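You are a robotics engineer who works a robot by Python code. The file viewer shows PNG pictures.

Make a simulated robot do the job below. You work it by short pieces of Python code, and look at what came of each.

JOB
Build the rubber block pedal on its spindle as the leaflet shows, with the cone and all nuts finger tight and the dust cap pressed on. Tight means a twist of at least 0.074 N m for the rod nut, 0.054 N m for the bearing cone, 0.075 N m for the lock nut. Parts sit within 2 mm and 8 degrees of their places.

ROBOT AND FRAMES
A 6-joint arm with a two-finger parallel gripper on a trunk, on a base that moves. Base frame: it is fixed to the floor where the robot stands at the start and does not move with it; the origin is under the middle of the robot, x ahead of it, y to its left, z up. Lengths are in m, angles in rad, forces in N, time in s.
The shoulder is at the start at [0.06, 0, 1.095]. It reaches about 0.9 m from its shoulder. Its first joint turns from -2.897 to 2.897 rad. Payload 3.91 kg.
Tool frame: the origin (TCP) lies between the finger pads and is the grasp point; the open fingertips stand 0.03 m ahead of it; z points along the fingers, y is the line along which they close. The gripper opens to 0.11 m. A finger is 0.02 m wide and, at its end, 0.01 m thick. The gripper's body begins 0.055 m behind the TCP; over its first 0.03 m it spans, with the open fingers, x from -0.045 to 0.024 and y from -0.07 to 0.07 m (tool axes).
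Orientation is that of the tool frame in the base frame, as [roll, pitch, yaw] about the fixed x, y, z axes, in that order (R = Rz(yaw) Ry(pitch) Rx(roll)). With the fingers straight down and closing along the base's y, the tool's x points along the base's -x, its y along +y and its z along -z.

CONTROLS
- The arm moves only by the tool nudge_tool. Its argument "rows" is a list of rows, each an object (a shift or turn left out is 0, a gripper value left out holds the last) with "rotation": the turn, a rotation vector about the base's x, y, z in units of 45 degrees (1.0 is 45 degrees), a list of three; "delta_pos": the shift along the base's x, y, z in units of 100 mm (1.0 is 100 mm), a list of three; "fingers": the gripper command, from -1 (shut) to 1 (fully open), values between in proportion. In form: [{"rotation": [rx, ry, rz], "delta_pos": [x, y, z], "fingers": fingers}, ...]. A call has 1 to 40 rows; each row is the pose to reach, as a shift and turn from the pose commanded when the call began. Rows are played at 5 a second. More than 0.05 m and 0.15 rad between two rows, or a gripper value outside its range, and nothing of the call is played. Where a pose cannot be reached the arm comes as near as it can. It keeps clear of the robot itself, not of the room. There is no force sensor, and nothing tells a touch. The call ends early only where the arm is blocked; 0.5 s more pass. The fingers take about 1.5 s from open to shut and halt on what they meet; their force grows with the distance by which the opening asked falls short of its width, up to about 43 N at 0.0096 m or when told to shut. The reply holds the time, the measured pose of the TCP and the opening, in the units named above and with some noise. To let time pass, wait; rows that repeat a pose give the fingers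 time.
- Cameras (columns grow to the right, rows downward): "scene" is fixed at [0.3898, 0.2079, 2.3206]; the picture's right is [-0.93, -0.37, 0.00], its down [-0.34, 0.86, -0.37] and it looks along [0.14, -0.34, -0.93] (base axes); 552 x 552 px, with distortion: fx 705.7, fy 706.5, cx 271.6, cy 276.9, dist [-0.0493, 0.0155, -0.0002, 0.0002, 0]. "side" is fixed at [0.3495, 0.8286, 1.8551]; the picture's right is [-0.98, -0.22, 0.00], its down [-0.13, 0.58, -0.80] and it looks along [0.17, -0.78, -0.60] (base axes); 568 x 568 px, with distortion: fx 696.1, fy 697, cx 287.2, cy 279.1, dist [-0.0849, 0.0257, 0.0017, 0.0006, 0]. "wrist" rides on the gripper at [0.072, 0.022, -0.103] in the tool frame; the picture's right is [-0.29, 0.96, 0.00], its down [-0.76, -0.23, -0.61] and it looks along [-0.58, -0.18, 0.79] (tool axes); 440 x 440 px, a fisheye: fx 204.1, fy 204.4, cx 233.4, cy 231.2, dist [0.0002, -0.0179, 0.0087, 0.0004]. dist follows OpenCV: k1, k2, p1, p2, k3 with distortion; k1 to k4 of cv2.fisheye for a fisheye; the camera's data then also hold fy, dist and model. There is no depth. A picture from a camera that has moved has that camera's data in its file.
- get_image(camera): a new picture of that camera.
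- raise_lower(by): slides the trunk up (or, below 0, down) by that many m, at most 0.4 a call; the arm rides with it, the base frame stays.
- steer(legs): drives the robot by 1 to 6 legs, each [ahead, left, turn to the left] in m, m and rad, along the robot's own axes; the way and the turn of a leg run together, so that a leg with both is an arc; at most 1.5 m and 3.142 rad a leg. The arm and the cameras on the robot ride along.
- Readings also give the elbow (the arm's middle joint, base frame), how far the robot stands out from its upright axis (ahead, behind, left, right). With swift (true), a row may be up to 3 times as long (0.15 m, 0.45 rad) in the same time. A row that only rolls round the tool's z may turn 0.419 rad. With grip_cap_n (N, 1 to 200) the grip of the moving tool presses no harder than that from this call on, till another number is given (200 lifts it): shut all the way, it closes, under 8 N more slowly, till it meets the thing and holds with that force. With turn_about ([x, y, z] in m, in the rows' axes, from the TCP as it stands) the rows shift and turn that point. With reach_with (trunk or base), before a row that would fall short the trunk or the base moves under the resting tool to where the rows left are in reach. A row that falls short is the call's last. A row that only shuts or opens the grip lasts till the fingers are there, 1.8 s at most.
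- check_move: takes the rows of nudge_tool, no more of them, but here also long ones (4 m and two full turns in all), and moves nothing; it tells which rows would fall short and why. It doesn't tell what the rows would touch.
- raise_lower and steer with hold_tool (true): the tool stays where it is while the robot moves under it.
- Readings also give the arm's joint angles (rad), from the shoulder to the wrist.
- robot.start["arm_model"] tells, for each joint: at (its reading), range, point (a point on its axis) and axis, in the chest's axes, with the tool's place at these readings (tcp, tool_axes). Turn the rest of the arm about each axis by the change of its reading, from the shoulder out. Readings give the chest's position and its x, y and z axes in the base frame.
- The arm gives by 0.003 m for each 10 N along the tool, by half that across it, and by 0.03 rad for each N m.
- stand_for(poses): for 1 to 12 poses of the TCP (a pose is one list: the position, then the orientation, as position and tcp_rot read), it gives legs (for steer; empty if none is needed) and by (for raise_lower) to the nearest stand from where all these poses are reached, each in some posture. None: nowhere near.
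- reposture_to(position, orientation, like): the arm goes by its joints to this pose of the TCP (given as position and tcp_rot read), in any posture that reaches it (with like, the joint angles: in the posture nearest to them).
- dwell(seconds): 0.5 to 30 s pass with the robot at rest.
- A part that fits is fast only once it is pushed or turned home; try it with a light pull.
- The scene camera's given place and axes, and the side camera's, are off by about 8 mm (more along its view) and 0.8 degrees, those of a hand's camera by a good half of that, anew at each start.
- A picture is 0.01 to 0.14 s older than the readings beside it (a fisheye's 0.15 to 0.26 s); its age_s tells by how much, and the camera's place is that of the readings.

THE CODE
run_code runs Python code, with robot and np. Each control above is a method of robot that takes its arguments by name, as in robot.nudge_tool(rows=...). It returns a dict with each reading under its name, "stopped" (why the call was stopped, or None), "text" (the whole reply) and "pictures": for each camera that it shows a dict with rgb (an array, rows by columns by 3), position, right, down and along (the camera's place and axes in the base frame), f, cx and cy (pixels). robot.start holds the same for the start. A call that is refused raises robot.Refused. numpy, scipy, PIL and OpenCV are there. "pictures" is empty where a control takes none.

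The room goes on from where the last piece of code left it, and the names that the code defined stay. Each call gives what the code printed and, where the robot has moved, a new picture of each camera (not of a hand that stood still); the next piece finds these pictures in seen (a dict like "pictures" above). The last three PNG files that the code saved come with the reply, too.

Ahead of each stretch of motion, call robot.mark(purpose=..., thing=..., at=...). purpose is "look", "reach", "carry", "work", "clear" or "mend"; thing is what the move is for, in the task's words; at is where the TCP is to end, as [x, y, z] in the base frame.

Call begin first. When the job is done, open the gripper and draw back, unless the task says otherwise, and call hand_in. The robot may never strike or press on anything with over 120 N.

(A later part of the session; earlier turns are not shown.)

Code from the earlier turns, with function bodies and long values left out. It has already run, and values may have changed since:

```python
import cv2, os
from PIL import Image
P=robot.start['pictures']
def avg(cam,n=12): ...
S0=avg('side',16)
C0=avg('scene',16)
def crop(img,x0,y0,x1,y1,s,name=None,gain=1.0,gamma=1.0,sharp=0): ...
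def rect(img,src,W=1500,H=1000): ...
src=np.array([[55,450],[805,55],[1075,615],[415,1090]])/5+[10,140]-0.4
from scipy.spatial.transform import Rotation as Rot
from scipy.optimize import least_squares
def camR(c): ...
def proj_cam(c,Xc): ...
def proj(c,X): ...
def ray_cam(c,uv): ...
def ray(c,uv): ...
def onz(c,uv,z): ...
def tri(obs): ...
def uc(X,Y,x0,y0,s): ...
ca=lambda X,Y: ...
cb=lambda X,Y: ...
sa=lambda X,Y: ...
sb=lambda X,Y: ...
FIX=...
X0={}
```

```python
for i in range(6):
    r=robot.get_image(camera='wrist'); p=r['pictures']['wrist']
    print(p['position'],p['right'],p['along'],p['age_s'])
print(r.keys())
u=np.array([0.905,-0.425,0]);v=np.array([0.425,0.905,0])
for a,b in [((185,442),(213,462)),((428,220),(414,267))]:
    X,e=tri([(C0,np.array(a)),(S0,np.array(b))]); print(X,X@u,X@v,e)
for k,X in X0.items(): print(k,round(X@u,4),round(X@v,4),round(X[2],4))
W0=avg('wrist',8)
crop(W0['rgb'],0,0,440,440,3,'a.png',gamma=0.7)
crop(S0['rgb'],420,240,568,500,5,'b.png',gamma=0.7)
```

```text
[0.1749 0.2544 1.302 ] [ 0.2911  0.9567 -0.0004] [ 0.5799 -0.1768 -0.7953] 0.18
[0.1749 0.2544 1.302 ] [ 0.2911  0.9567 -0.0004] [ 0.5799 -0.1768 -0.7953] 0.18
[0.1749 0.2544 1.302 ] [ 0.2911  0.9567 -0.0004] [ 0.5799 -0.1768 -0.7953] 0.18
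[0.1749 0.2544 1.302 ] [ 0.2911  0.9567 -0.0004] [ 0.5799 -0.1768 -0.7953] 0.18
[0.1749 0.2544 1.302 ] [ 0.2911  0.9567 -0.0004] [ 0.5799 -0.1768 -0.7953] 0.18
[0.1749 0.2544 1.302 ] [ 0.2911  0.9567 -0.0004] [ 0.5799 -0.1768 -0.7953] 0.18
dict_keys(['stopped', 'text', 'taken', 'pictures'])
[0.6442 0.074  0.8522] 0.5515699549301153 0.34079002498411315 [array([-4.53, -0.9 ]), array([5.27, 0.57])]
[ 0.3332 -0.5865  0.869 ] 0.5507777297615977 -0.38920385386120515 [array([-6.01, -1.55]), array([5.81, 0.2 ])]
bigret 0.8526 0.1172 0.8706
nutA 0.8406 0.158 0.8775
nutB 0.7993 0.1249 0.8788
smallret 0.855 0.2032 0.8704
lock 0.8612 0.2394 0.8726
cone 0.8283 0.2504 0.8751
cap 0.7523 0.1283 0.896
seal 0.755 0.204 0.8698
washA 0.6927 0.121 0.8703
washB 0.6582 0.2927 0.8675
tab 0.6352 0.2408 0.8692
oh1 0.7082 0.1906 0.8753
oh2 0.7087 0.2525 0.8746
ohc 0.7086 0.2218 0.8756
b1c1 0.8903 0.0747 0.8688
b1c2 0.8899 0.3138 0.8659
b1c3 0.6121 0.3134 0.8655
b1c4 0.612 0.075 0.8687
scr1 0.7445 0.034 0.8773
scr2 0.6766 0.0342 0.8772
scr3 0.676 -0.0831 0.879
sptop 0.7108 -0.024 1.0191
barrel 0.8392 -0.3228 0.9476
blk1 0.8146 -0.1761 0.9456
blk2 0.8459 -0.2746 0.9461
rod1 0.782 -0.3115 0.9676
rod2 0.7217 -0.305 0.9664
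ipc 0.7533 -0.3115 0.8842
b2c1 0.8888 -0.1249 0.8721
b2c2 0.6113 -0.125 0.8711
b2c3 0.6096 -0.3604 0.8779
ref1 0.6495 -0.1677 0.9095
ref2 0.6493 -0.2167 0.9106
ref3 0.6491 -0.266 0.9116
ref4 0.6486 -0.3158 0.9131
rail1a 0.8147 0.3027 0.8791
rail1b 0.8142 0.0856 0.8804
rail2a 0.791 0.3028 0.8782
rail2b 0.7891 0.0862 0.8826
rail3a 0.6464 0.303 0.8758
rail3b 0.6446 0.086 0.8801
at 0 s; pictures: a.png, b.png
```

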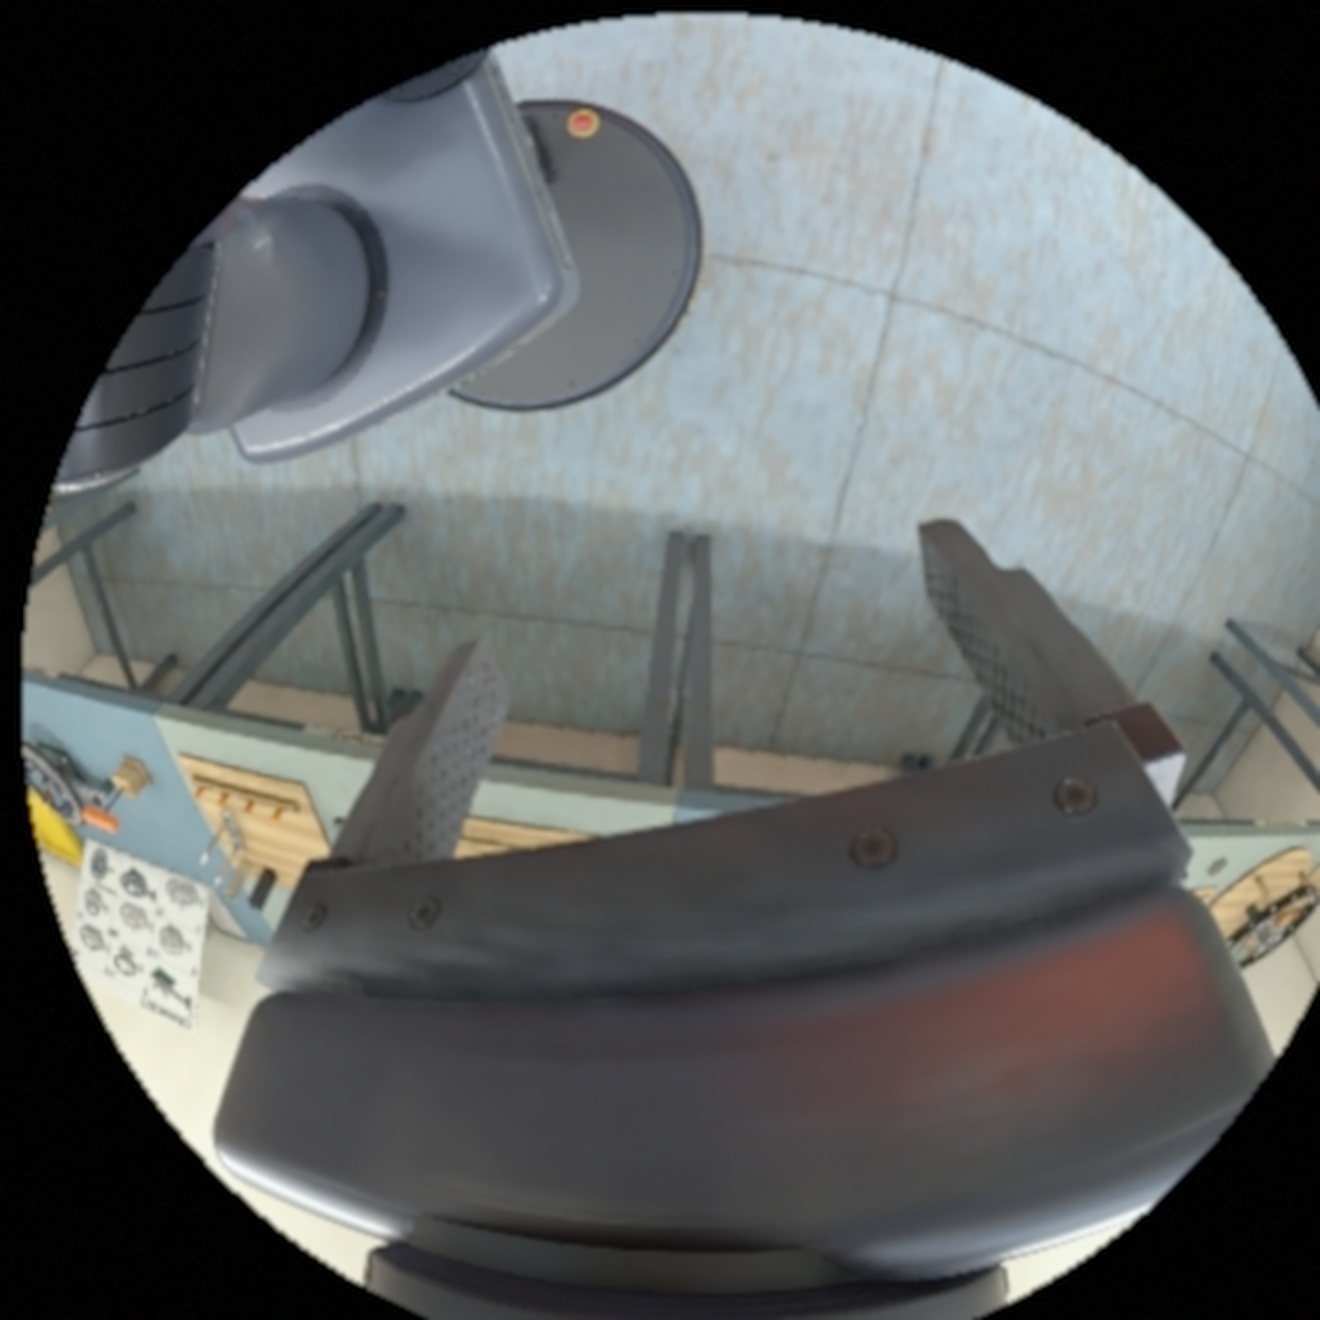

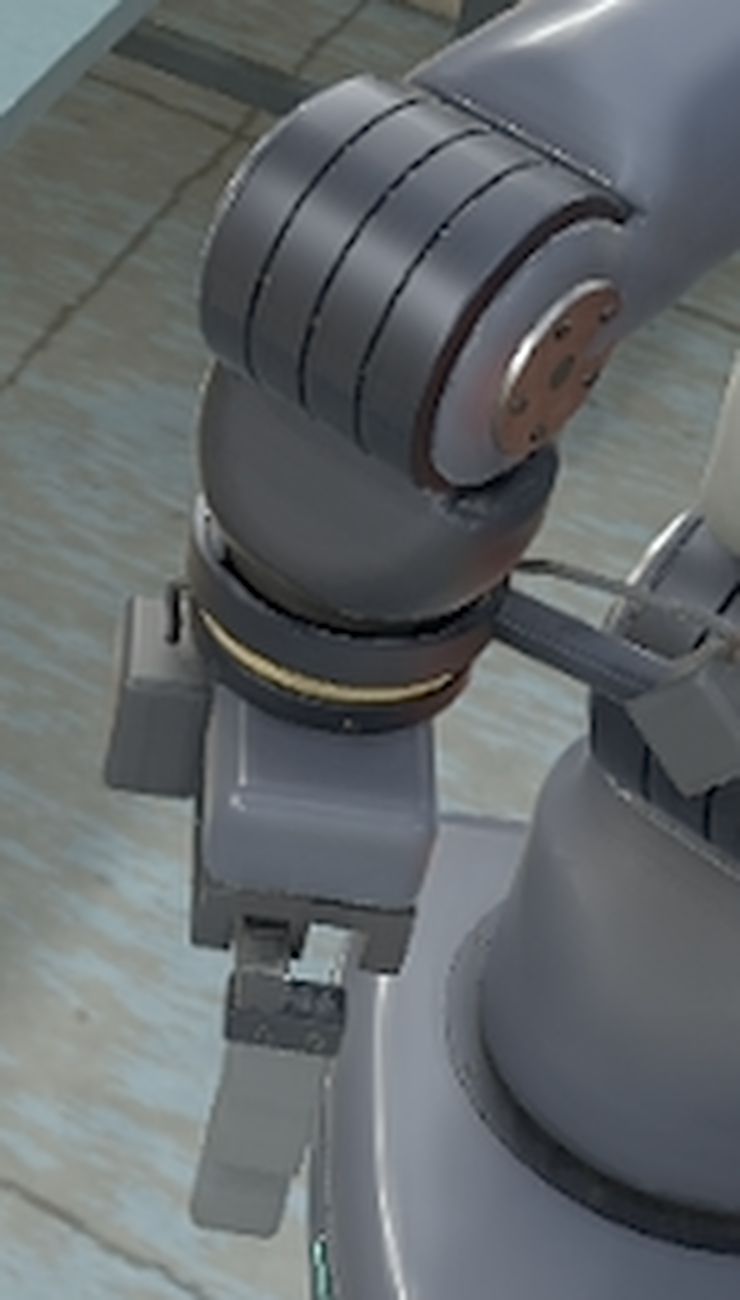

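```python
TH=np.arctan2(-0.425,0.905)
u=np.array([np.cos(TH),np.sin(TH),0]);v=np.array([-np.sin(TH),np.cos(TH),0]);ez=np.array([0,0,1.])
B=np.array([u,v,ez]).T   # bench->base
d=(0.22*u-0.03*v)[:2]; th=TH-0.002
V=np.array([[np.sin(th)/th,-(1-np.cos(th))/th],[(1-np.cos(th))/th,np.sin(th)/th]])
al=np.linalg.solve(V,d); print(al,th)
robot.mark(purpose='reach',thing='the parts on the bench',at=(B@[0.468,0.203,1.2]).tolist())
r=robot.steer(legs=[[float(al[0]),float(al[1]),float(th)]])
print(r['text']); print(r['pictures'].keys())
```

```text
[ 0.21   -0.0776] -0.4410440735364221
clock: 2.0
position: [0.5174, -0.0228, 1.2]
tcp_rot: [3.142, -0.003, 2.695]
width: 0.11
joint angles: [-0.888, -0.014, 0.0, 1.651, 0.002, 1.504, 0.888]
elbow: [0.2133, -0.1625, 1.4597]
trunk travel left (down, up): [-0.535, 0.055]
robot x, y, heading: [0.1959, -0.1222, -0.445]
stands out: [0.303, 0.296, 0.302, 0.296]
chest position: [0.192, -0.1234, 1.0942]
chest axes: [[0.9016, -0.4326, -0.0001], [0.4326, 0.9016, -0.0007], [0.0004, 0.0006, 1.0]]
dict_keys([])
at 2 s; pictures: scene, wrist, side
```

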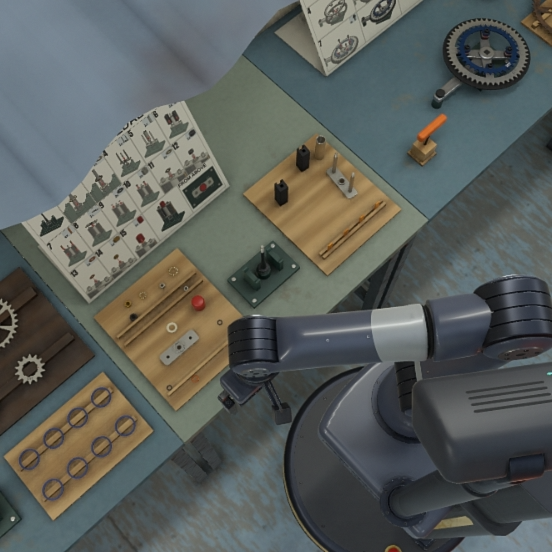

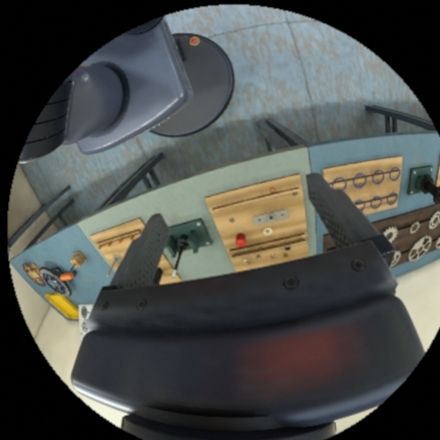

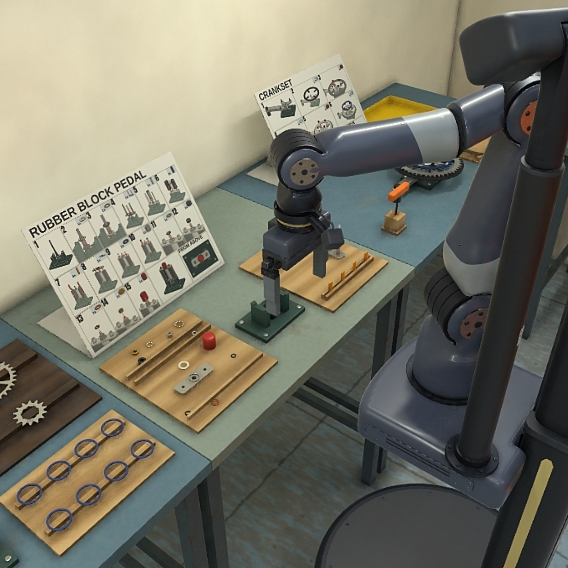

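```python
D0=np.diag([-1.,1,-1])
def Rz(a): return Rot.from_euler('z',a,degrees=True).as_matrix()
def Rtool(psi): return Rz(psi)@D0     # in bench frame
def tobench(c):
    c=dict(c)
    for k in ('position','right','down','along'): c[k]=B.T@np.array(c[k],float)
    return c
def rpose(r):
    return B.T@np.array(r['position']), B.T@Rot.from_euler('xyz',r['tcp_rot']).as_matrix()
LOG=[]
ST={'p':None,'R':None,'psi':None,'w':0.11}
p_,R_=rpose(r); ST['p']=p_; ST['psi']=np.degrees(-0.445-TH); ST['R']=Rtool(ST['psi'])
print(ST)
def snap(r=None,tag='',n=3,fixed=True):
    e={'tag':tag,'cmd_p':ST['p'].copy(),'cmd_R':ST['R'].copy(),'psi':ST['psi'],'cmd_w':ST['w'],'r':{k:x for k,x in (r or {}).items() if k!='pictures'}}
    w=avg('wrist',n); w.pop('stack'); e['w']=tobench(w)
    if fixed:
        for k,cam in (('s','side'),('c','scene')):
            x=avg(cam,n); x.pop('stack'); e[k]=tobench(x)
    if r is not None and 'position' in r:
        e['p'],e['R']=rpose(r); e['width']=r['width']
    LOG.append(e); return e
def rows_from(P,Rs,W):
    rows=[]
    for p,R,w in zip(P,Rs,W):
        dp=B@(p-ST['p']); 
        rv=B@R if np.ndim(R)==1 else B@Rot.from_matrix(R@ST['R'].T).as_rotvec()
        rows.append({'delta_pos':(dp*10).tolist(),'rotation':(rv/(np.pi/4)).tolist(),'fingers':float(np.clip(-1+2*w/0.11,-1,1))})
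    return rows
def plan(wps,step=0.04,dang=7.5,rnd=0.02,ease=True):
    # wps: list of (pos,psi,w); None keeps the last value
    pts=[np.r_[ST['p'],ST['psi'],ST['w']]]
    for p,psi,w in wps:
        q=pts[-1].copy()
        if p is not None: q[:3]=p
        if psi is not None: q[3]=psi
        if w is not None: q[4]=w
        pts.append(q)
    pts=np.array(pts)
    # round corners
    Q=[pts[0]]
    for i in range(1,len(pts)-1):
        a,b,c=pts[i-1],pts[i],pts[i+1]
        la=np.linalg.norm((b-a)[:3]);lc=np.linalg.norm((c-b)[:3])
        if rnd<=0 or la<1e-6 or lc<1e-6: Q.append(b); continue
        A=b+(a-b)*min(rnd/la,0.45);C=b+(c-b)*min(rnd/lc,0.45)
        for t in np.linspace(0,1,9): Q.append((1-t)**2*A+2*t*(1-t)*b+t*t*C)
    Q.append(pts[-1]);Q=np.array(Q)
    dq=np.diff(Q,axis=0)
    cost=np.maximum.reduce([np.linalg.norm(dq[:,:3],axis=1)/step,np.abs(dq[:,3])/dang,np.full(len(dq),1e-6)])
    s=np.r_[0,np.cumsum(cost)];L=s[-1]
    n=max(1,int(np.ceil(L+(2.2 if ease else 0))))
    while True:
        sp=np.ones(n)
        if ease and n>=2:
            for i,f in enumerate([0.45,0.8]):
                if i<n: sp[i]=min(sp[i],f)
            for i,f in enumerate([0.25,0.55,0.85]):
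                if i<n: sp[n-1-i]=min(sp[n-1-i],f)
        sp*=L/sp.sum()
        if sp.max()<=1.08: break
        n+=1
    t=np.cumsum(sp)
    return np.stack([np.interp(t,s,Q[:,j]) for j in range(5)],1)
def play(T,tag='',show=True,**kw):
    r=None
    for i in range(0,len(T),40):
        t=T[i:i+40]
        rows=rows_from(t[:,:3],[np.array([0,0,np.radians(a-ST['psi'])]) for a in t[:,3]],t[:,4])
        r=robot.nudge_tool(rows=rows,**kw)
        ST['p']=t[-1,:3].copy();ST['R']=Rz(t[-1,3]-ST['psi'])@ST['R'];ST['psi']=t[-1,3];ST['w']=t[-1,4]
        if r['stopped']: print('STOPPED',r['stopped'],r['text']); break
    e=snap(r,tag)
    if show: report(e)
    return e
def report(e):
    dr=Rot.from_matrix(e['R']@e['cmd_R'].T).as_rotvec()
    print(len(LOG)-1,e['tag'],'t',e['r']['clock'],'cmd',e['cmd_p'],round(e['psi'],1),'read-cmd mm',np.round((e['p']-e['cmd_p'])*1e3,2),'mrad',np.round(dr*1e3,1),'w',e['width'],'j',e['r']['joint angles'],'chest z',e['r']['chest position'][2])
    c=e['w']; print('    cam in cmd tool',np.round(e['cmd_R'].T@(c['position']-e['cmd_p'])*1e3,2),' in read tool',np.round(e['R'].T@(c['position']-e['p'])*1e3,2),'rot',np.round(Rot.from_matrix(camR(c)@e['cmd_R']).as_rotvec()*1e3,1),np.round(Rot.from_matrix(camR(c)@e['R']).as_rotvec()*1e3,1))
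def go(wps,tag='',step=0.04,dang=7.5,rnd=0.02,**kw):
    return play(plan(wps,step,dang,rnd),tag,**kw)
def mark(purpose,thing,at): robot.mark(purpose=purpose,thing=thing,at=(B@np.array(at,float)).tolist())
e=snap(r,'after steer'); report(e)
mark('reach','seal',[0.755,0.204,0.90])
e=go([([0.61,0.17,1.10],-10,0.08)],'way1')
crop(e['w']['rgb'],0,0,440,440,3,'a.png',gamma=0.8)
```

```text
{'p': array([0.478 , 0.1993, 1.2   ]), 'R': array([[-1.   ,  0.006,  0.   ],
       [ 0.006,  1.   ,  0.   ],
       [ 0.   ,  0.   , -1.   ]]), 'psi': np.float64(-0.3412494494532914), 'w': 0.11}
0 after steer t 2.0 cmd [0.478  0.1993 1.2   ] -0.3 read-cmd mm [0. 0. 0.] mrad [-0.4  3.  -1.6] w 0.11 j [-0.888, -0.014, 0.0, 1.651, 0.002, 1.504, 0.888] chest z 1.0942
    cam in cmd tool [  73.49   21.68 -101.5 ]  in read tool [  73.83   21.52 -101.29] rot [  447.6   607.  -1791.4] [  451.    608.2 -1789.6]
1 way1 t 4.8 cmd [0.61 0.17 1.1 ] -10.0 read-cmd mm [ 0.21  0.23 -0.1 ] mrad [-1.3  7.3 -2. ] w 0.0801 j [-0.562, 0.295, 0.0, 1.634, 0.003, 1.216, 0.731] chest z 1.0942
    cam in cmd tool [  72.5    20.27 -102.9 ]  in read tool [  73.43   19.59 -102.54] rot [  442.9   605.2 -1794.7] [  451.6   607.2 -1792.9]
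at 5 s; pictures: scene, wrist, side, a.png
```

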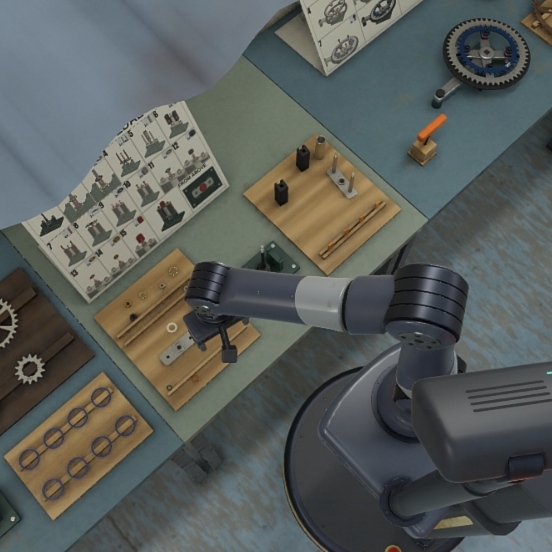

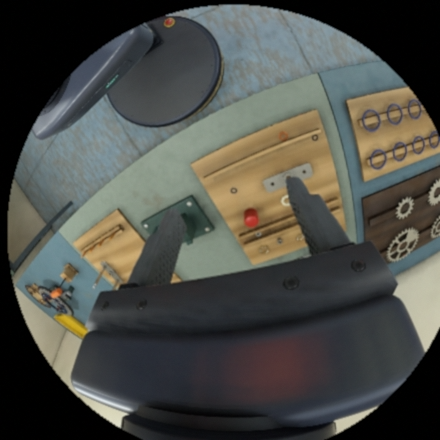

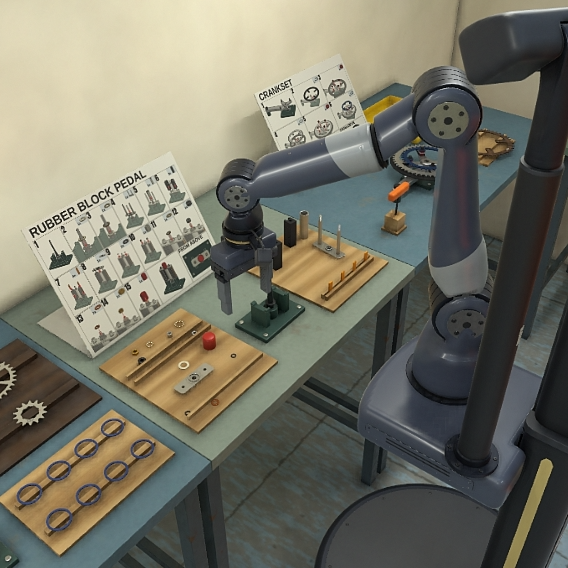

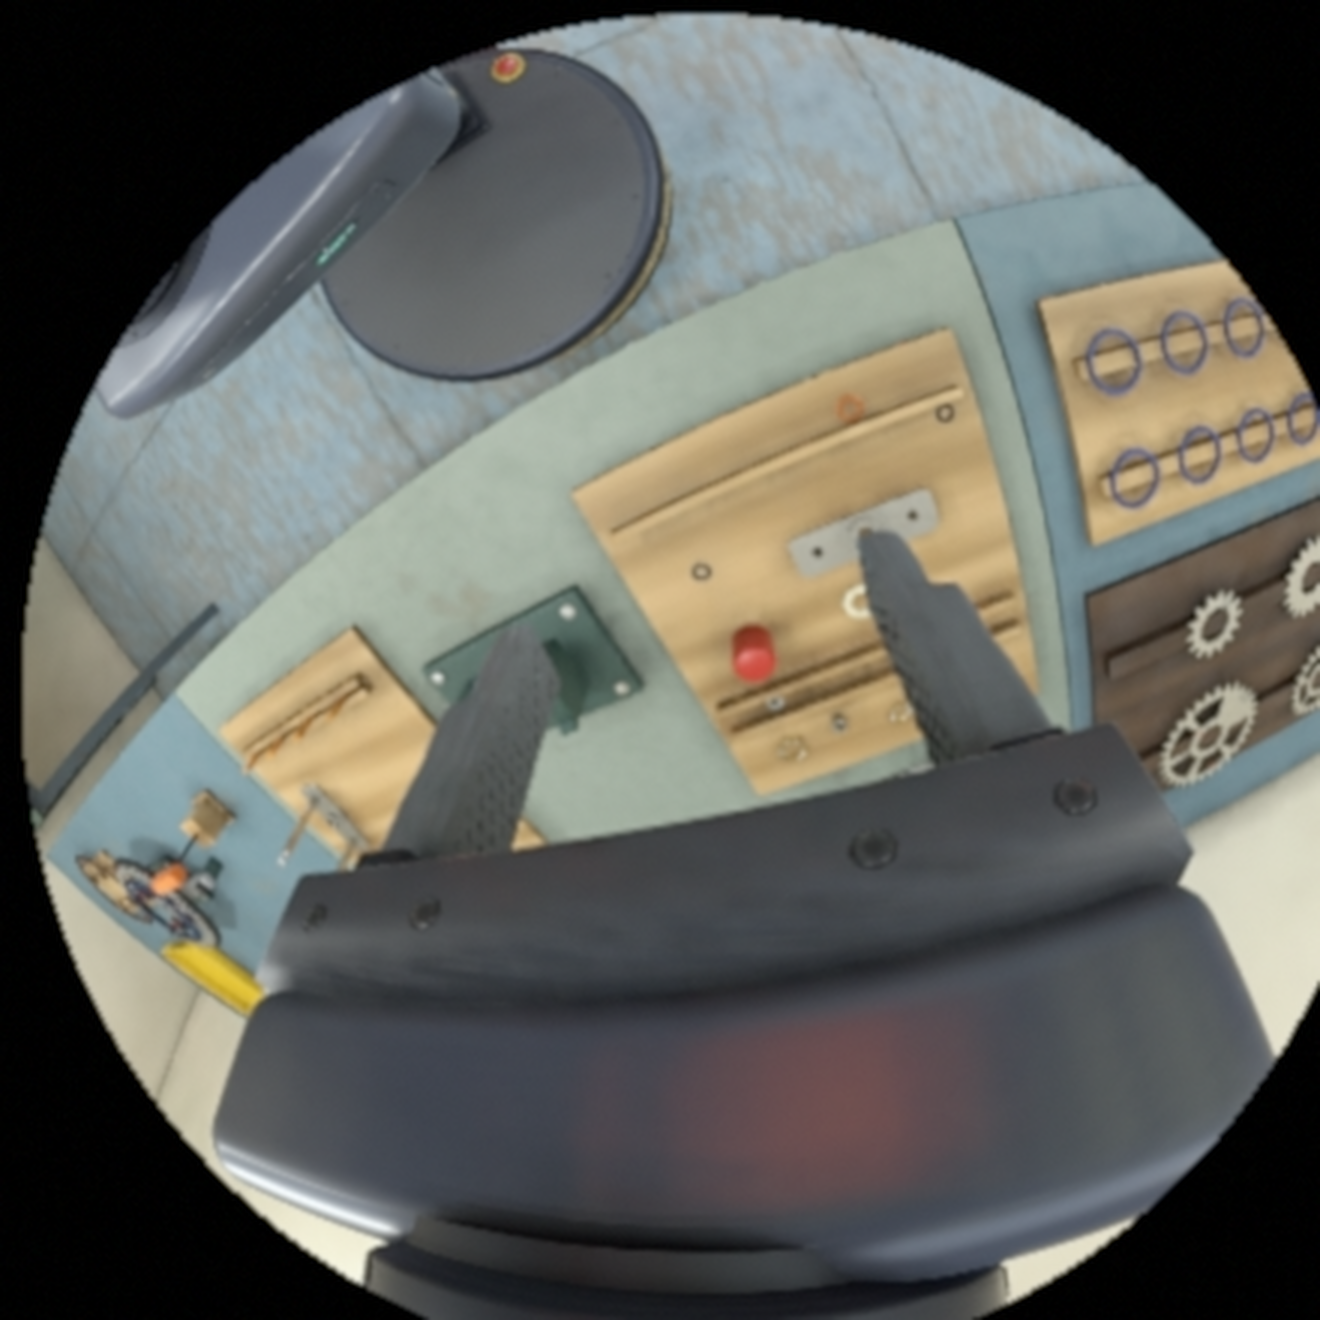

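```python
e=go([([0.715,0.19,1.01],-52,0.05)],'way2')
crop(e['w']['rgb'],0,0,440,440,3,'a.png',gamma=0.8)
crop(LOG[0]['w']['rgb'],80,130,340,300,5,'b.png',gamma=0.8)
```

```text
2 way2 t 6.7 cmd [0.715 0.19  1.01 ] -52.0 read-cmd mm [-0.32 -1.09  0.3 ] mrad [ 0.3  6.1 -3. ] w 0.0497 j [-0.48, 0.658, 0.0, 1.403, 0.003, 1.086, 1.382] chest z 1.0959
    cam in cmd tool [  71.76   21.54 -104.4 ]  in read tool [  72.9    21.77 -103.91] rot [  441.    608.2 -1791.4] [  448.5   606.1 -1789.8]
at 7 s; pictures: scene, wrist, side, a.png, b.png
```

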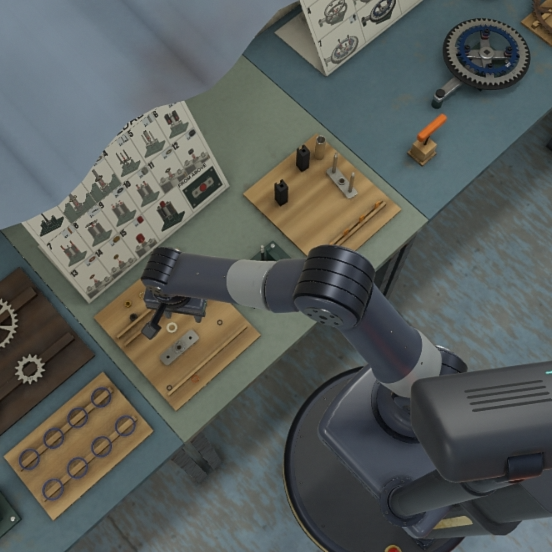

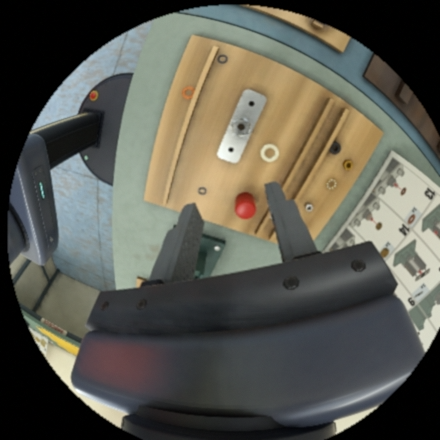

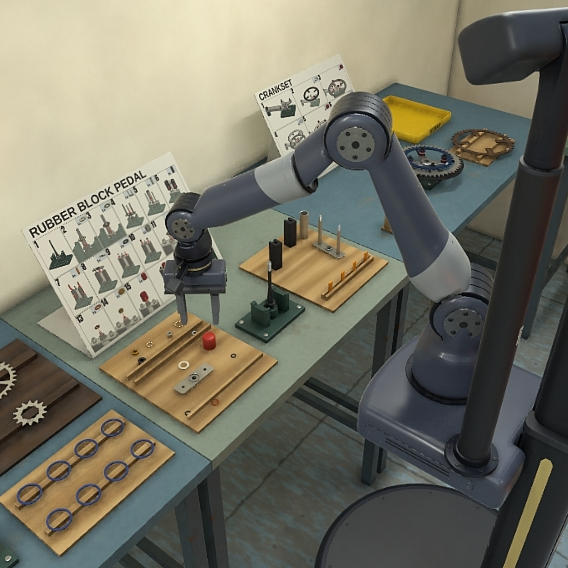

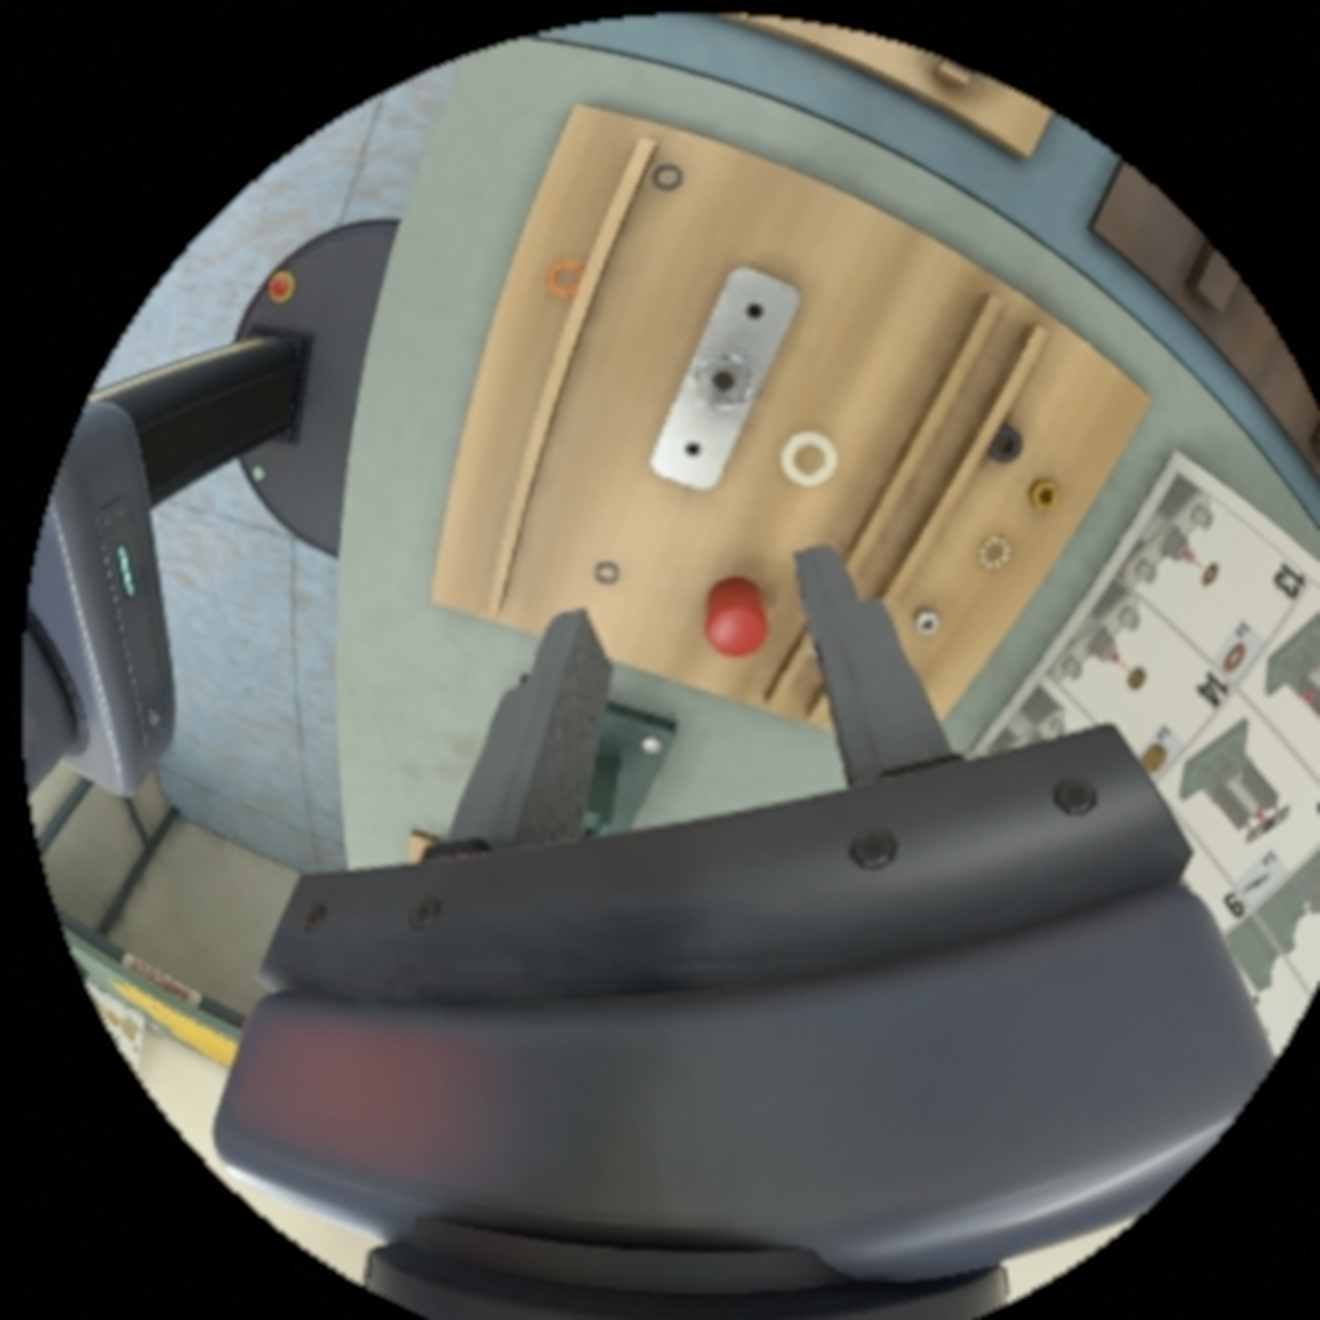

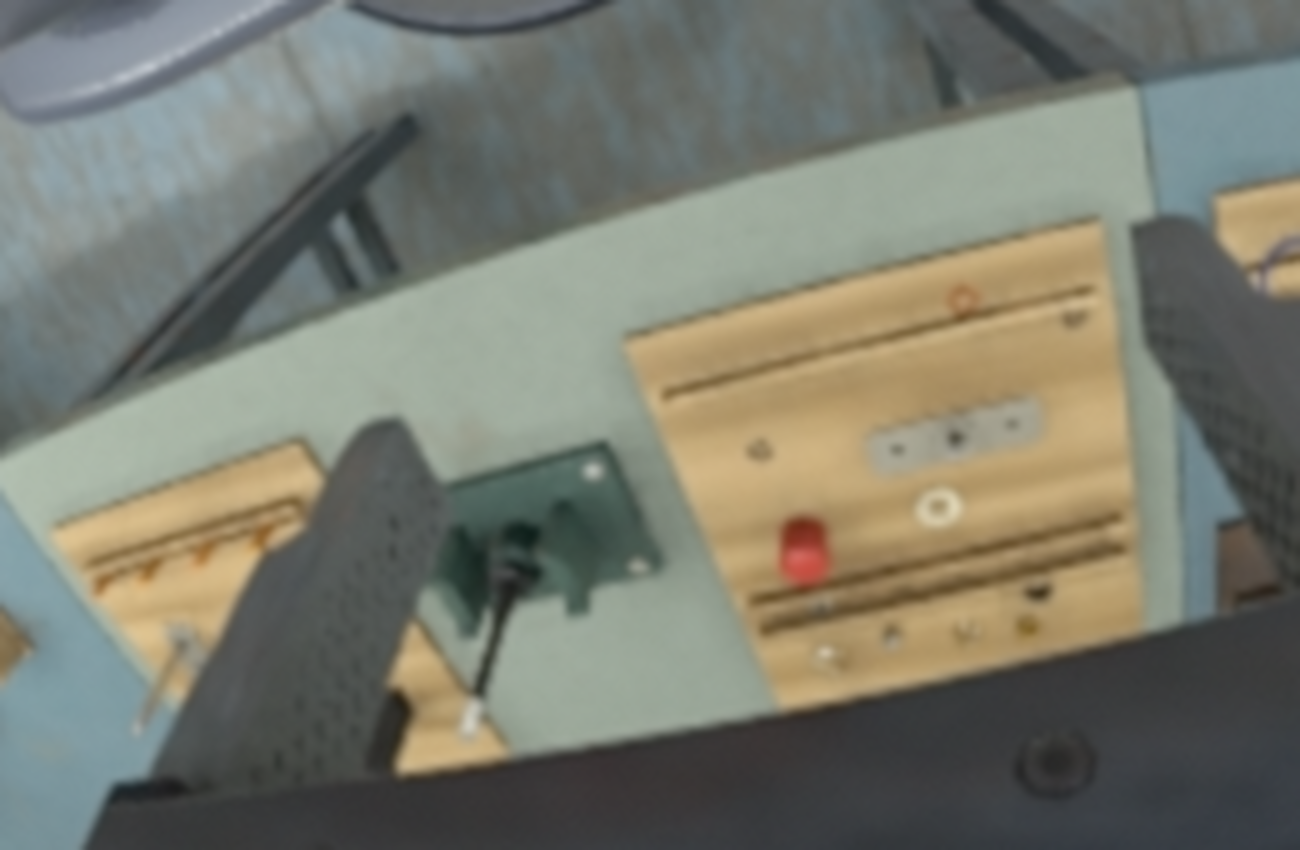

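```python
from scipy.ndimage import map_coordinates
from scipy.optimize import minimize
S0b=tobench({k:x for k,x in S0.items() if k!='stack'});C0b=tobench({k:x for k,x in C0.items() if k!='stack'})
OBS={}   # (view,name)->(uv,sigma)
for k,(a,b) in FIX.items():
    OBS[('c',k)]=(a,0.35);OBS[('s',k)]=(b,0.35)
def addobs(view,d,x0=0,y0=0,s=3,sig=0.5):
    for k,(X,Y) in d.items(): OBS[(view,k)]=(uc(X,Y,x0,y0,s),sig)
addobs(1,dict(washA=(702,571),washB=(945,413),oh1=(817,552),oh2=(912,515),scr1=(622,689),scr2=(567,611),scr3=(438,679),b1c3=(950,328),b1c4=(572,494),b1c1=(760,797),nutA=(840,721),nutB=(775,703),bigret=(792,748),b2c2=(354,627),b2c3=(218,729),cap=(754,660)))
addobs(2,dict(washA=(607,572),washB=(667,177),oh1=(692,449),oh2=(754,311),ohc=(723,380),seal=(809,459),tab=(565,278),scr1=(651,745),b1c3=(577,105),b1c4=(432,602),b1c2=(1149,399),nutA=(927,623),smallret=(994,552),lock=(1045,496),cone=(1007,445),cap=(736,630)))
addobs(0,dict(washA=(760,450),oh1=(897,449),oh2=(1011,424),ohc=(956,438),seal=(938,507),tab=(963,300),scr1=(639,566),scr2=(593,470),b1c3=(1102,220),b1c4=(624,339),b2c2=(300,441),b2c3=(53,528),sptop=(468,733),bigret=(826,657),cap=(805,565),rod2=(138,728)),80,130,5)
LM={k:B.T@X for k,X in X0.items()}
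# nominal hand-eye from the start reading
Rn=camR(P['wrist'])@Rot.from_euler('xyz',[np.pi,0,np.pi]).as_matrix()
HE0=(np.array([0.0725,0.0218,-0.1028]),camR({'right':[-0.2911,0.9567,0.0],'down':[-0.7609,-0.2313,-0.6062],'along':[-0.5799,-0.1768,0.7953]}))
def readpose(e):
    # tool pose from the two independent readings
    R2=camR(e['w']).T@HE0[1]; p2=e['w']['position']-R2@HE0[0]
    if 'p' not in e: return p2,R2
    R=Rot.from_matrix([R2,e['R']]).mean().as_matrix()
    p2=e['w']['position']-R@HE0[0]
    return (p2+e['p'])/2,R
CAL={'he':np.zeros(6),'s':np.zeros(6),'c':np.zeros(6),'pose':{}}
def mkcam(base,pos,Rc):
    c=dict(base);c['position']=pos;c['right'],c['down'],c['along']=Rc;return c
def rv(x): return Rot.from_rotvec(x).as_matrix()
def handeye(he=None):
    he=CAL['he'] if he is None else he
    return HE0[0]+he[:3],rv(he[3:])@HE0[1]
def toolpose(i,d=None):
    i=i%len(LOG)
    d=CAL['pose'].get(i,np.zeros(6)) if d is None else d
    if 'rp' not in LOG[i]: LOG[i]['rp']=readpose(LOG[i])
    p,R=LOG[i]['rp']; return p+d[:3],rv(d[3:])@R
def wcam(i,d=None,he=None):
    p,R=toolpose(i,d);t,Rc=handeye(he)
    return mkcam(LOG[i]['w'],p+R@t,Rc@R.T)
def fcam(k,i=None,d=None):
    b={'s':S0b,'c':C0b}[k]; d=CAL[k] if d is None else d
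    c=mkcam(b,b['position']+d[:3],rv(d[3:])@camR(b))
    if i is not None: c['rgb']=LOG[i][k]['rgb']
    return c
def anycam(vw): return fcam(vw) if isinstance(vw,str) else wcam(vw)
EXTRA=[]   # functions of (LM,he)->residuals
def BA(verbose=True,thr=1.0):
    views=sorted({a for a,_ in OBS if not isinstance(a,str)});names=sorted({b for _,b in OBS})
    ni={n:j for j,n in enumerate(names)}
    x0=np.r_[CAL['he'],CAL['s'],CAL['c'],np.ravel([CAL['pose'].get(i,np.zeros(6)) for i in views]),np.ravel([LM[n] for n in names])]
    o=18+6*len(views)
    G={}
    for (a,b),(uv,sg) in OBS.items(): G.setdefault(a,[]).append((ni[b],uv,sg))
    G={a:(np.array([t[0] for t in l]),np.array([t[1] for t in l]),np.array([t[2] for t in l])) for a,l in G.items()}
    L0=x0[o:].copy()
    def res(x,det=False):
        X=x[o:].reshape(-1,3);out=[];dd={}
        for a,(idx,uv,sg) in G.items():
            if a=='s':c=fcam('s',d=x[6:12])
            elif a=='c':c=fcam('c',d=x[12:18])
            else:
                j=views.index(a);c=wcam(a,x[18+6*j:24+6*j],x[:6])
            r_=proj(c,X[idx])-uv;dd[a]=r_
            z=(r_/sg[:,None]).ravel(); out.append(np.sign(z)*np.sqrt(2*4*(np.sqrt(1+z*z/4)-1)))
        if det:return dd
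        out+= [x[:3]/0.004,x[3:6]/0.007,x[6:9]/0.008,x[9:12]/0.012,x[12:15]/0.008,x[15:18]/0.012,(x[18:o].reshape(-1,6)/np.r_[[0.0005]*3,[0.002]*3]).ravel(),(x[o:]-L0)/0.1]
        L={n:X[j] for n,j in ni.items()}
        for f in EXTRA: out.append(np.ravel(f(L,x[:6])))
        return np.concatenate(out)
    s=least_squares(res,x0,x_scale=0.001,max_nfev=25)
    x=s.x;CAL['he']=x[:6];CAL['s']=x[6:12];CAL['c']=x[12:18]
    for j,i in enumerate(views):CAL['pose'][i]=x[18+6*j:24+6*j]
    cov=np.linalg.inv(s.jac.T@s.jac);sd=np.sqrt(np.diag(cov))
    for n,j in ni.items():LM[n]=x[o+3*j:o+3*j+3].copy()
    if verbose:
        print('cost',round(s.cost,1),'he',x[:6]*1e3,'sd',sd[:6]*1e3);print('s',x[6:12]*1e3,'c',x[12:18]*1e3)
        dd=res(x,True)
        for a,r_ in dd.items():
            print(a,'rms',np.round(np.sqrt((r_**2).mean()),2),np.round(CAL['pose'][a]*1e3,1) if a in views else '',[(names[G[a][0][j]],np.round(r_[j],1).tolist()) for j in range(len(r_)) if np.abs(r_[j]).max()>thr])
def flat(L,he):
    z=np.array([L[k][2] for k in ('b1c1','b1c2','b1c3','b1c4','b2c1','b2c2','b2c3')]);z2=np.array([L[k][2] for k in ('scr1','scr2','scr3')])
    return np.r_[(z-z.mean())/0.0007,(z2-z2.mean())/0.0002,(L['washA'][2]-L['washB'][2])/0.0002,(L['oh1'][2]-L['oh2'][2])/0.0005]
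EXTRA=[flat]
BA()
for k in LM:print(k,LM[k])
```

```text
cost 24.5 he [-3.5166  1.2482 -2.3697  4.0528  2.7084  9.1533] sd [1.6748 1.5823 3.4955 3.1848 3.1255 4.1339]
s [ 2.3618 -6.3319 -0.297   9.3329 -5.0253 -8.2636] c [ 1.6529 -0.9552 -7.3653  2.3539  9.5388 -4.4989]
c rms 0.08  []
s rms 0.09  []
1 rms 0.38 [ 0.3 -0.1  0.  -0.1 -0.7  0. ] [('nutA', [-0.2, 1.3])]
2 rms 0.18 [-0.1 -0.  -0.2  0.3  0.2 -0.2] []
0 rms 0.3 [-0.2  0.2  0.2 -0.7  0.4  0.6] []
bigret [0.8518 0.1221 0.8653]
nutA [0.8394 0.1636 0.8733]
nutB [0.7985 0.1302 0.8743]
smallret [0.854  0.2085 0.8672]
lock [0.8598 0.2448 0.8706]
cone [0.8274 0.2557 0.8729]
cap [0.7516 0.1339 0.8909]
seal [0.7542 0.2097 0.8665]
washA [0.6919 0.1272 0.8655]
washB [0.658  0.2986 0.8655]
tab [0.6353 0.2466 0.8658]
oh1 [0.7075 0.1963 0.8715]
oh2 [0.7085 0.258  0.8715]
ohc [0.7081 0.2276 0.8726]
b1c1 [0.8894 0.0798 0.8637]
b1c2 [0.8898 0.3181 0.8635]
b1c3 [0.6125 0.3197 0.8634]
b1c4 [0.6113 0.0816 0.8636]
scr1 [0.7434 0.0398 0.8713]
scr2 [0.6754 0.0403 0.8713]
scr3 [ 0.6749 -0.077   0.8713]
sptop [ 0.7094 -0.0191  1.0116]
barrel [ 0.8377 -0.3191  0.9355]
blk1 [ 0.813  -0.1715  0.9361]
blk2 [ 0.8444 -0.2707  0.9348]
rod1 [ 0.7804 -0.3076  0.9556]
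rod2 [ 0.7205 -0.3011  0.9537]
ipc [ 0.752  -0.3068  0.872 ]
b2c1 [ 0.8874 -0.12    0.8635]
b2c2 [ 0.61   -0.1179  0.8633]
b2c3 [ 0.6084 -0.3557  0.8636]
ref1 [ 0.6483 -0.162   0.8998]
ref2 [ 0.648  -0.2112  0.9   ]
ref3 [ 0.6477 -0.2608  0.9   ]
ref4 [ 0.6472 -0.3109  0.9007]
rail1a [0.8141 0.3077 0.8772]
rail1b [0.8131 0.091  0.8753]
rail2a [0.7905 0.3079 0.8762]
rail2b [0.788  0.0917 0.8774]
rail3a [0.6464 0.3089 0.8736]
rail3b [0.6439 0.0923 0.8747]
at 7 s; pictures: none, as the robot has not moved
```

```python
def tproj(X,he=None):
    t,Rc=handeye(he); return proj_cam(LOG[0]['w'],(np.atleast_2d(X)-t)@Rc.T)
def draw(img,uvs,x0,y0,s,col=(255,0,0),closed=False,r=0):
    q=((np.atleast_2d(uvs)-[x0,y0]+.5)*s-.5)
    if r:
        for a in q: cv2.circle(img,(int(round(a[0]*16)),int(round(a[1]*16))),r*16,col,1,cv2.LINE_AA,4)
    else: cv2.polylines(img,[np.round(q*16).astype(np.int32)],closed,col,1,cv2.LINE_AA,4)
def fingerview(i,s=12,w=None,h=22):
    e=LOG[i];w=e['width'] if w is None else w;out=[]
    for sg in (-1,1):
        c=tproj([0.005,sg*(w/2+.003),0.027])[0].round().astype(int)
        x0,y0=c[0]-h,c[1]-h
        im=crop(e['w']['rgb'],x0,y0,x0+2*h,y0+2*h,s,gamma=0.7)
        box=np.array([[.01,sg*w/2,0],[.01,sg*w/2,.03],[-.01,sg*w/2,.03],[-.01,sg*w/2,0]])
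        draw(im,tproj(box),x0,y0,s)
        draw(im,tproj([[.01,sg*w/2,.03],[.01,sg*(w/2+.01),.03],[.01,sg*(w/2+.01),0.01]]),x0,y0,s,(0,255,0))
        print(i,sg,x0,y0); out.append(im)
    return np.hstack(out)
Image.fromarray(np.vstack([fingerview(i,10) for i in (0,1,2)])).save('a.png')
crop(LOG[2]['s']['rgb'],150,240,240,340,10,'b.png',gamma=0.7)
crop(LOG[1]['s']['rgb'],200,225,290,325,10,'c.png',gamma=0.7)
```

```text
0 -1 139 192
0 1 285 154
1 -1 155 187
1 1 266 158
2 -1 172 182
2 1 245 163
at 7 s; pictures: a.png, b.png, c.png
```

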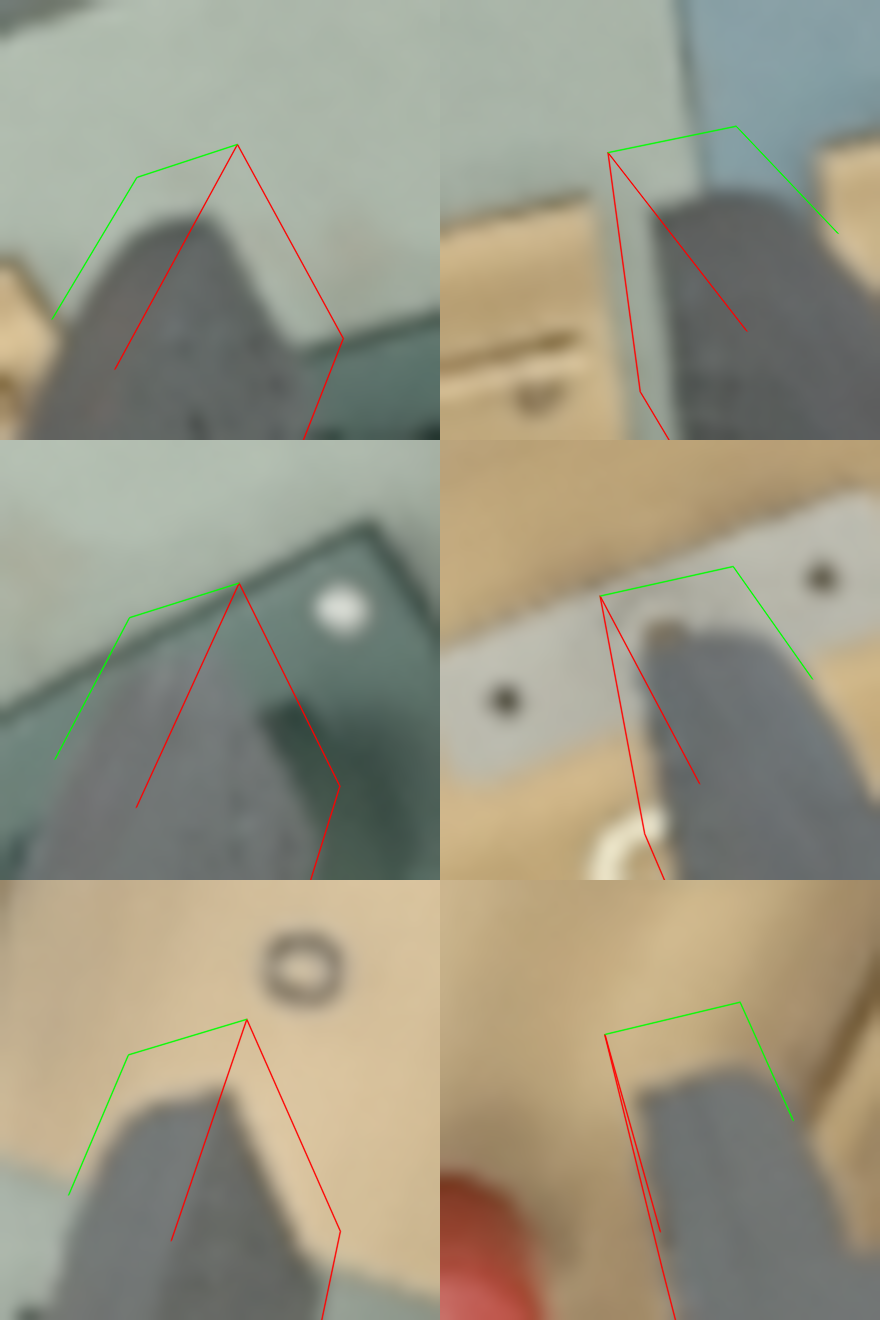

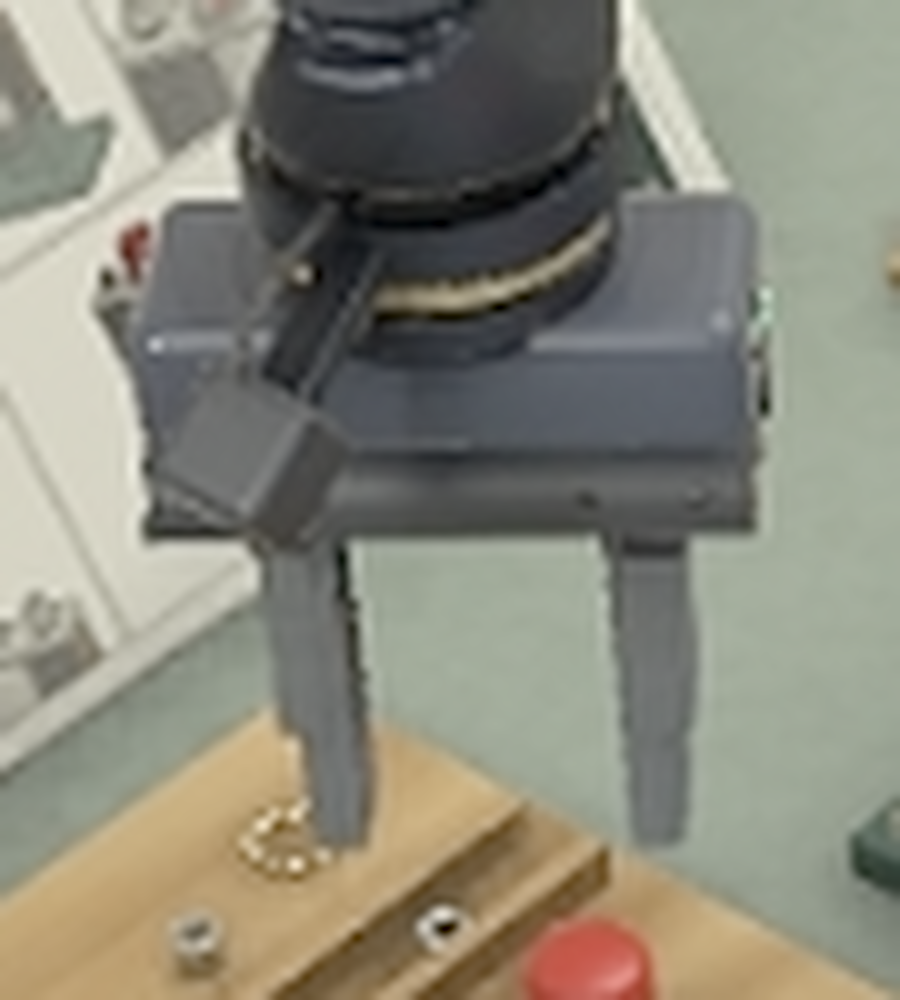

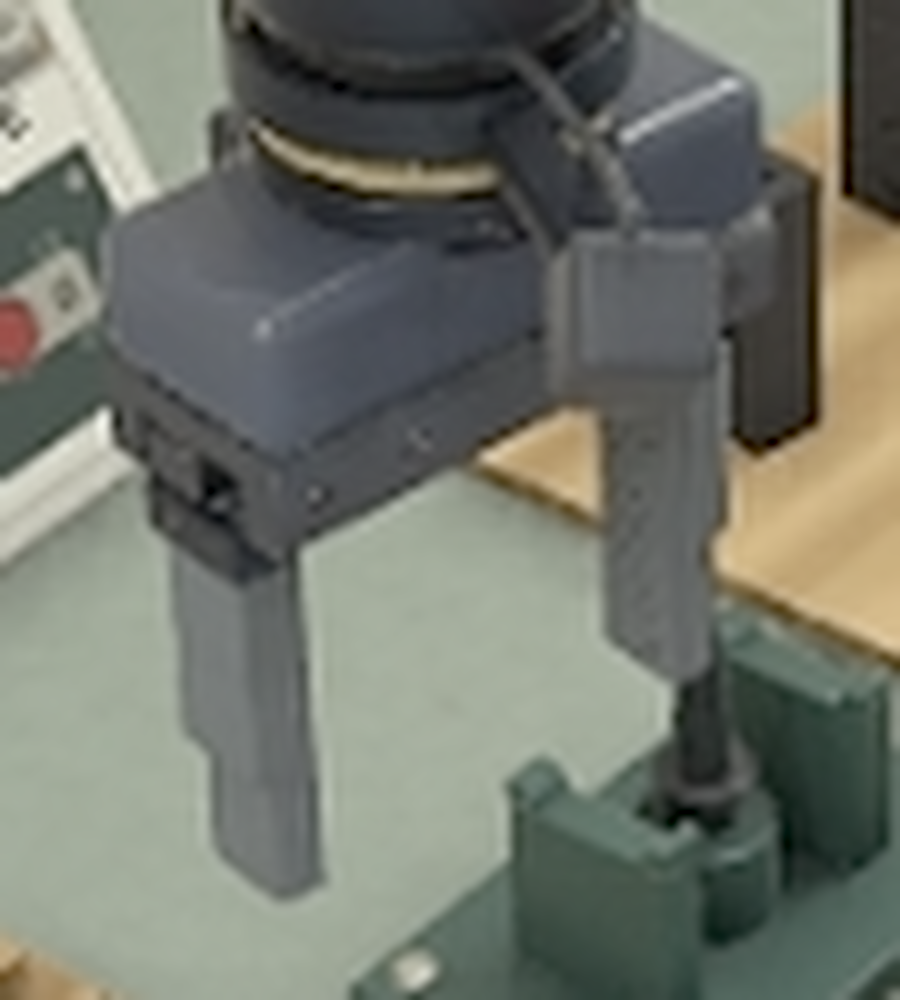

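```python
e=go([([0.7542,0.2097,0.96],-86,0.032),([0.7542,0.2097,0.93],-90,0.032)],'seal hover')
crop(e['w']['rgb'],0,0,440,440,3,'a.png',gamma=0.9)
```

```text
3 seal hover t 8.8 cmd [0.7542 0.2097 0.93  ] -90.0 read-cmd mm [-0.85  0.13  2.  ] mrad [ 2.  -0.6 -1.8] w 0.0321 j [-0.485, 0.878, 0.0, 1.286, 0.002, 0.974, 2.047] chest z 1.0959
    cam in cmd tool [  71.48   19.34 -104.8 ]  in read tool [  71.59   20.12 -102.65] rot [  448.1   602.9 -1792.2] [  449.9   604.2 -1790. ]
at 9 s; pictures: scene, wrist, side, a.png
```

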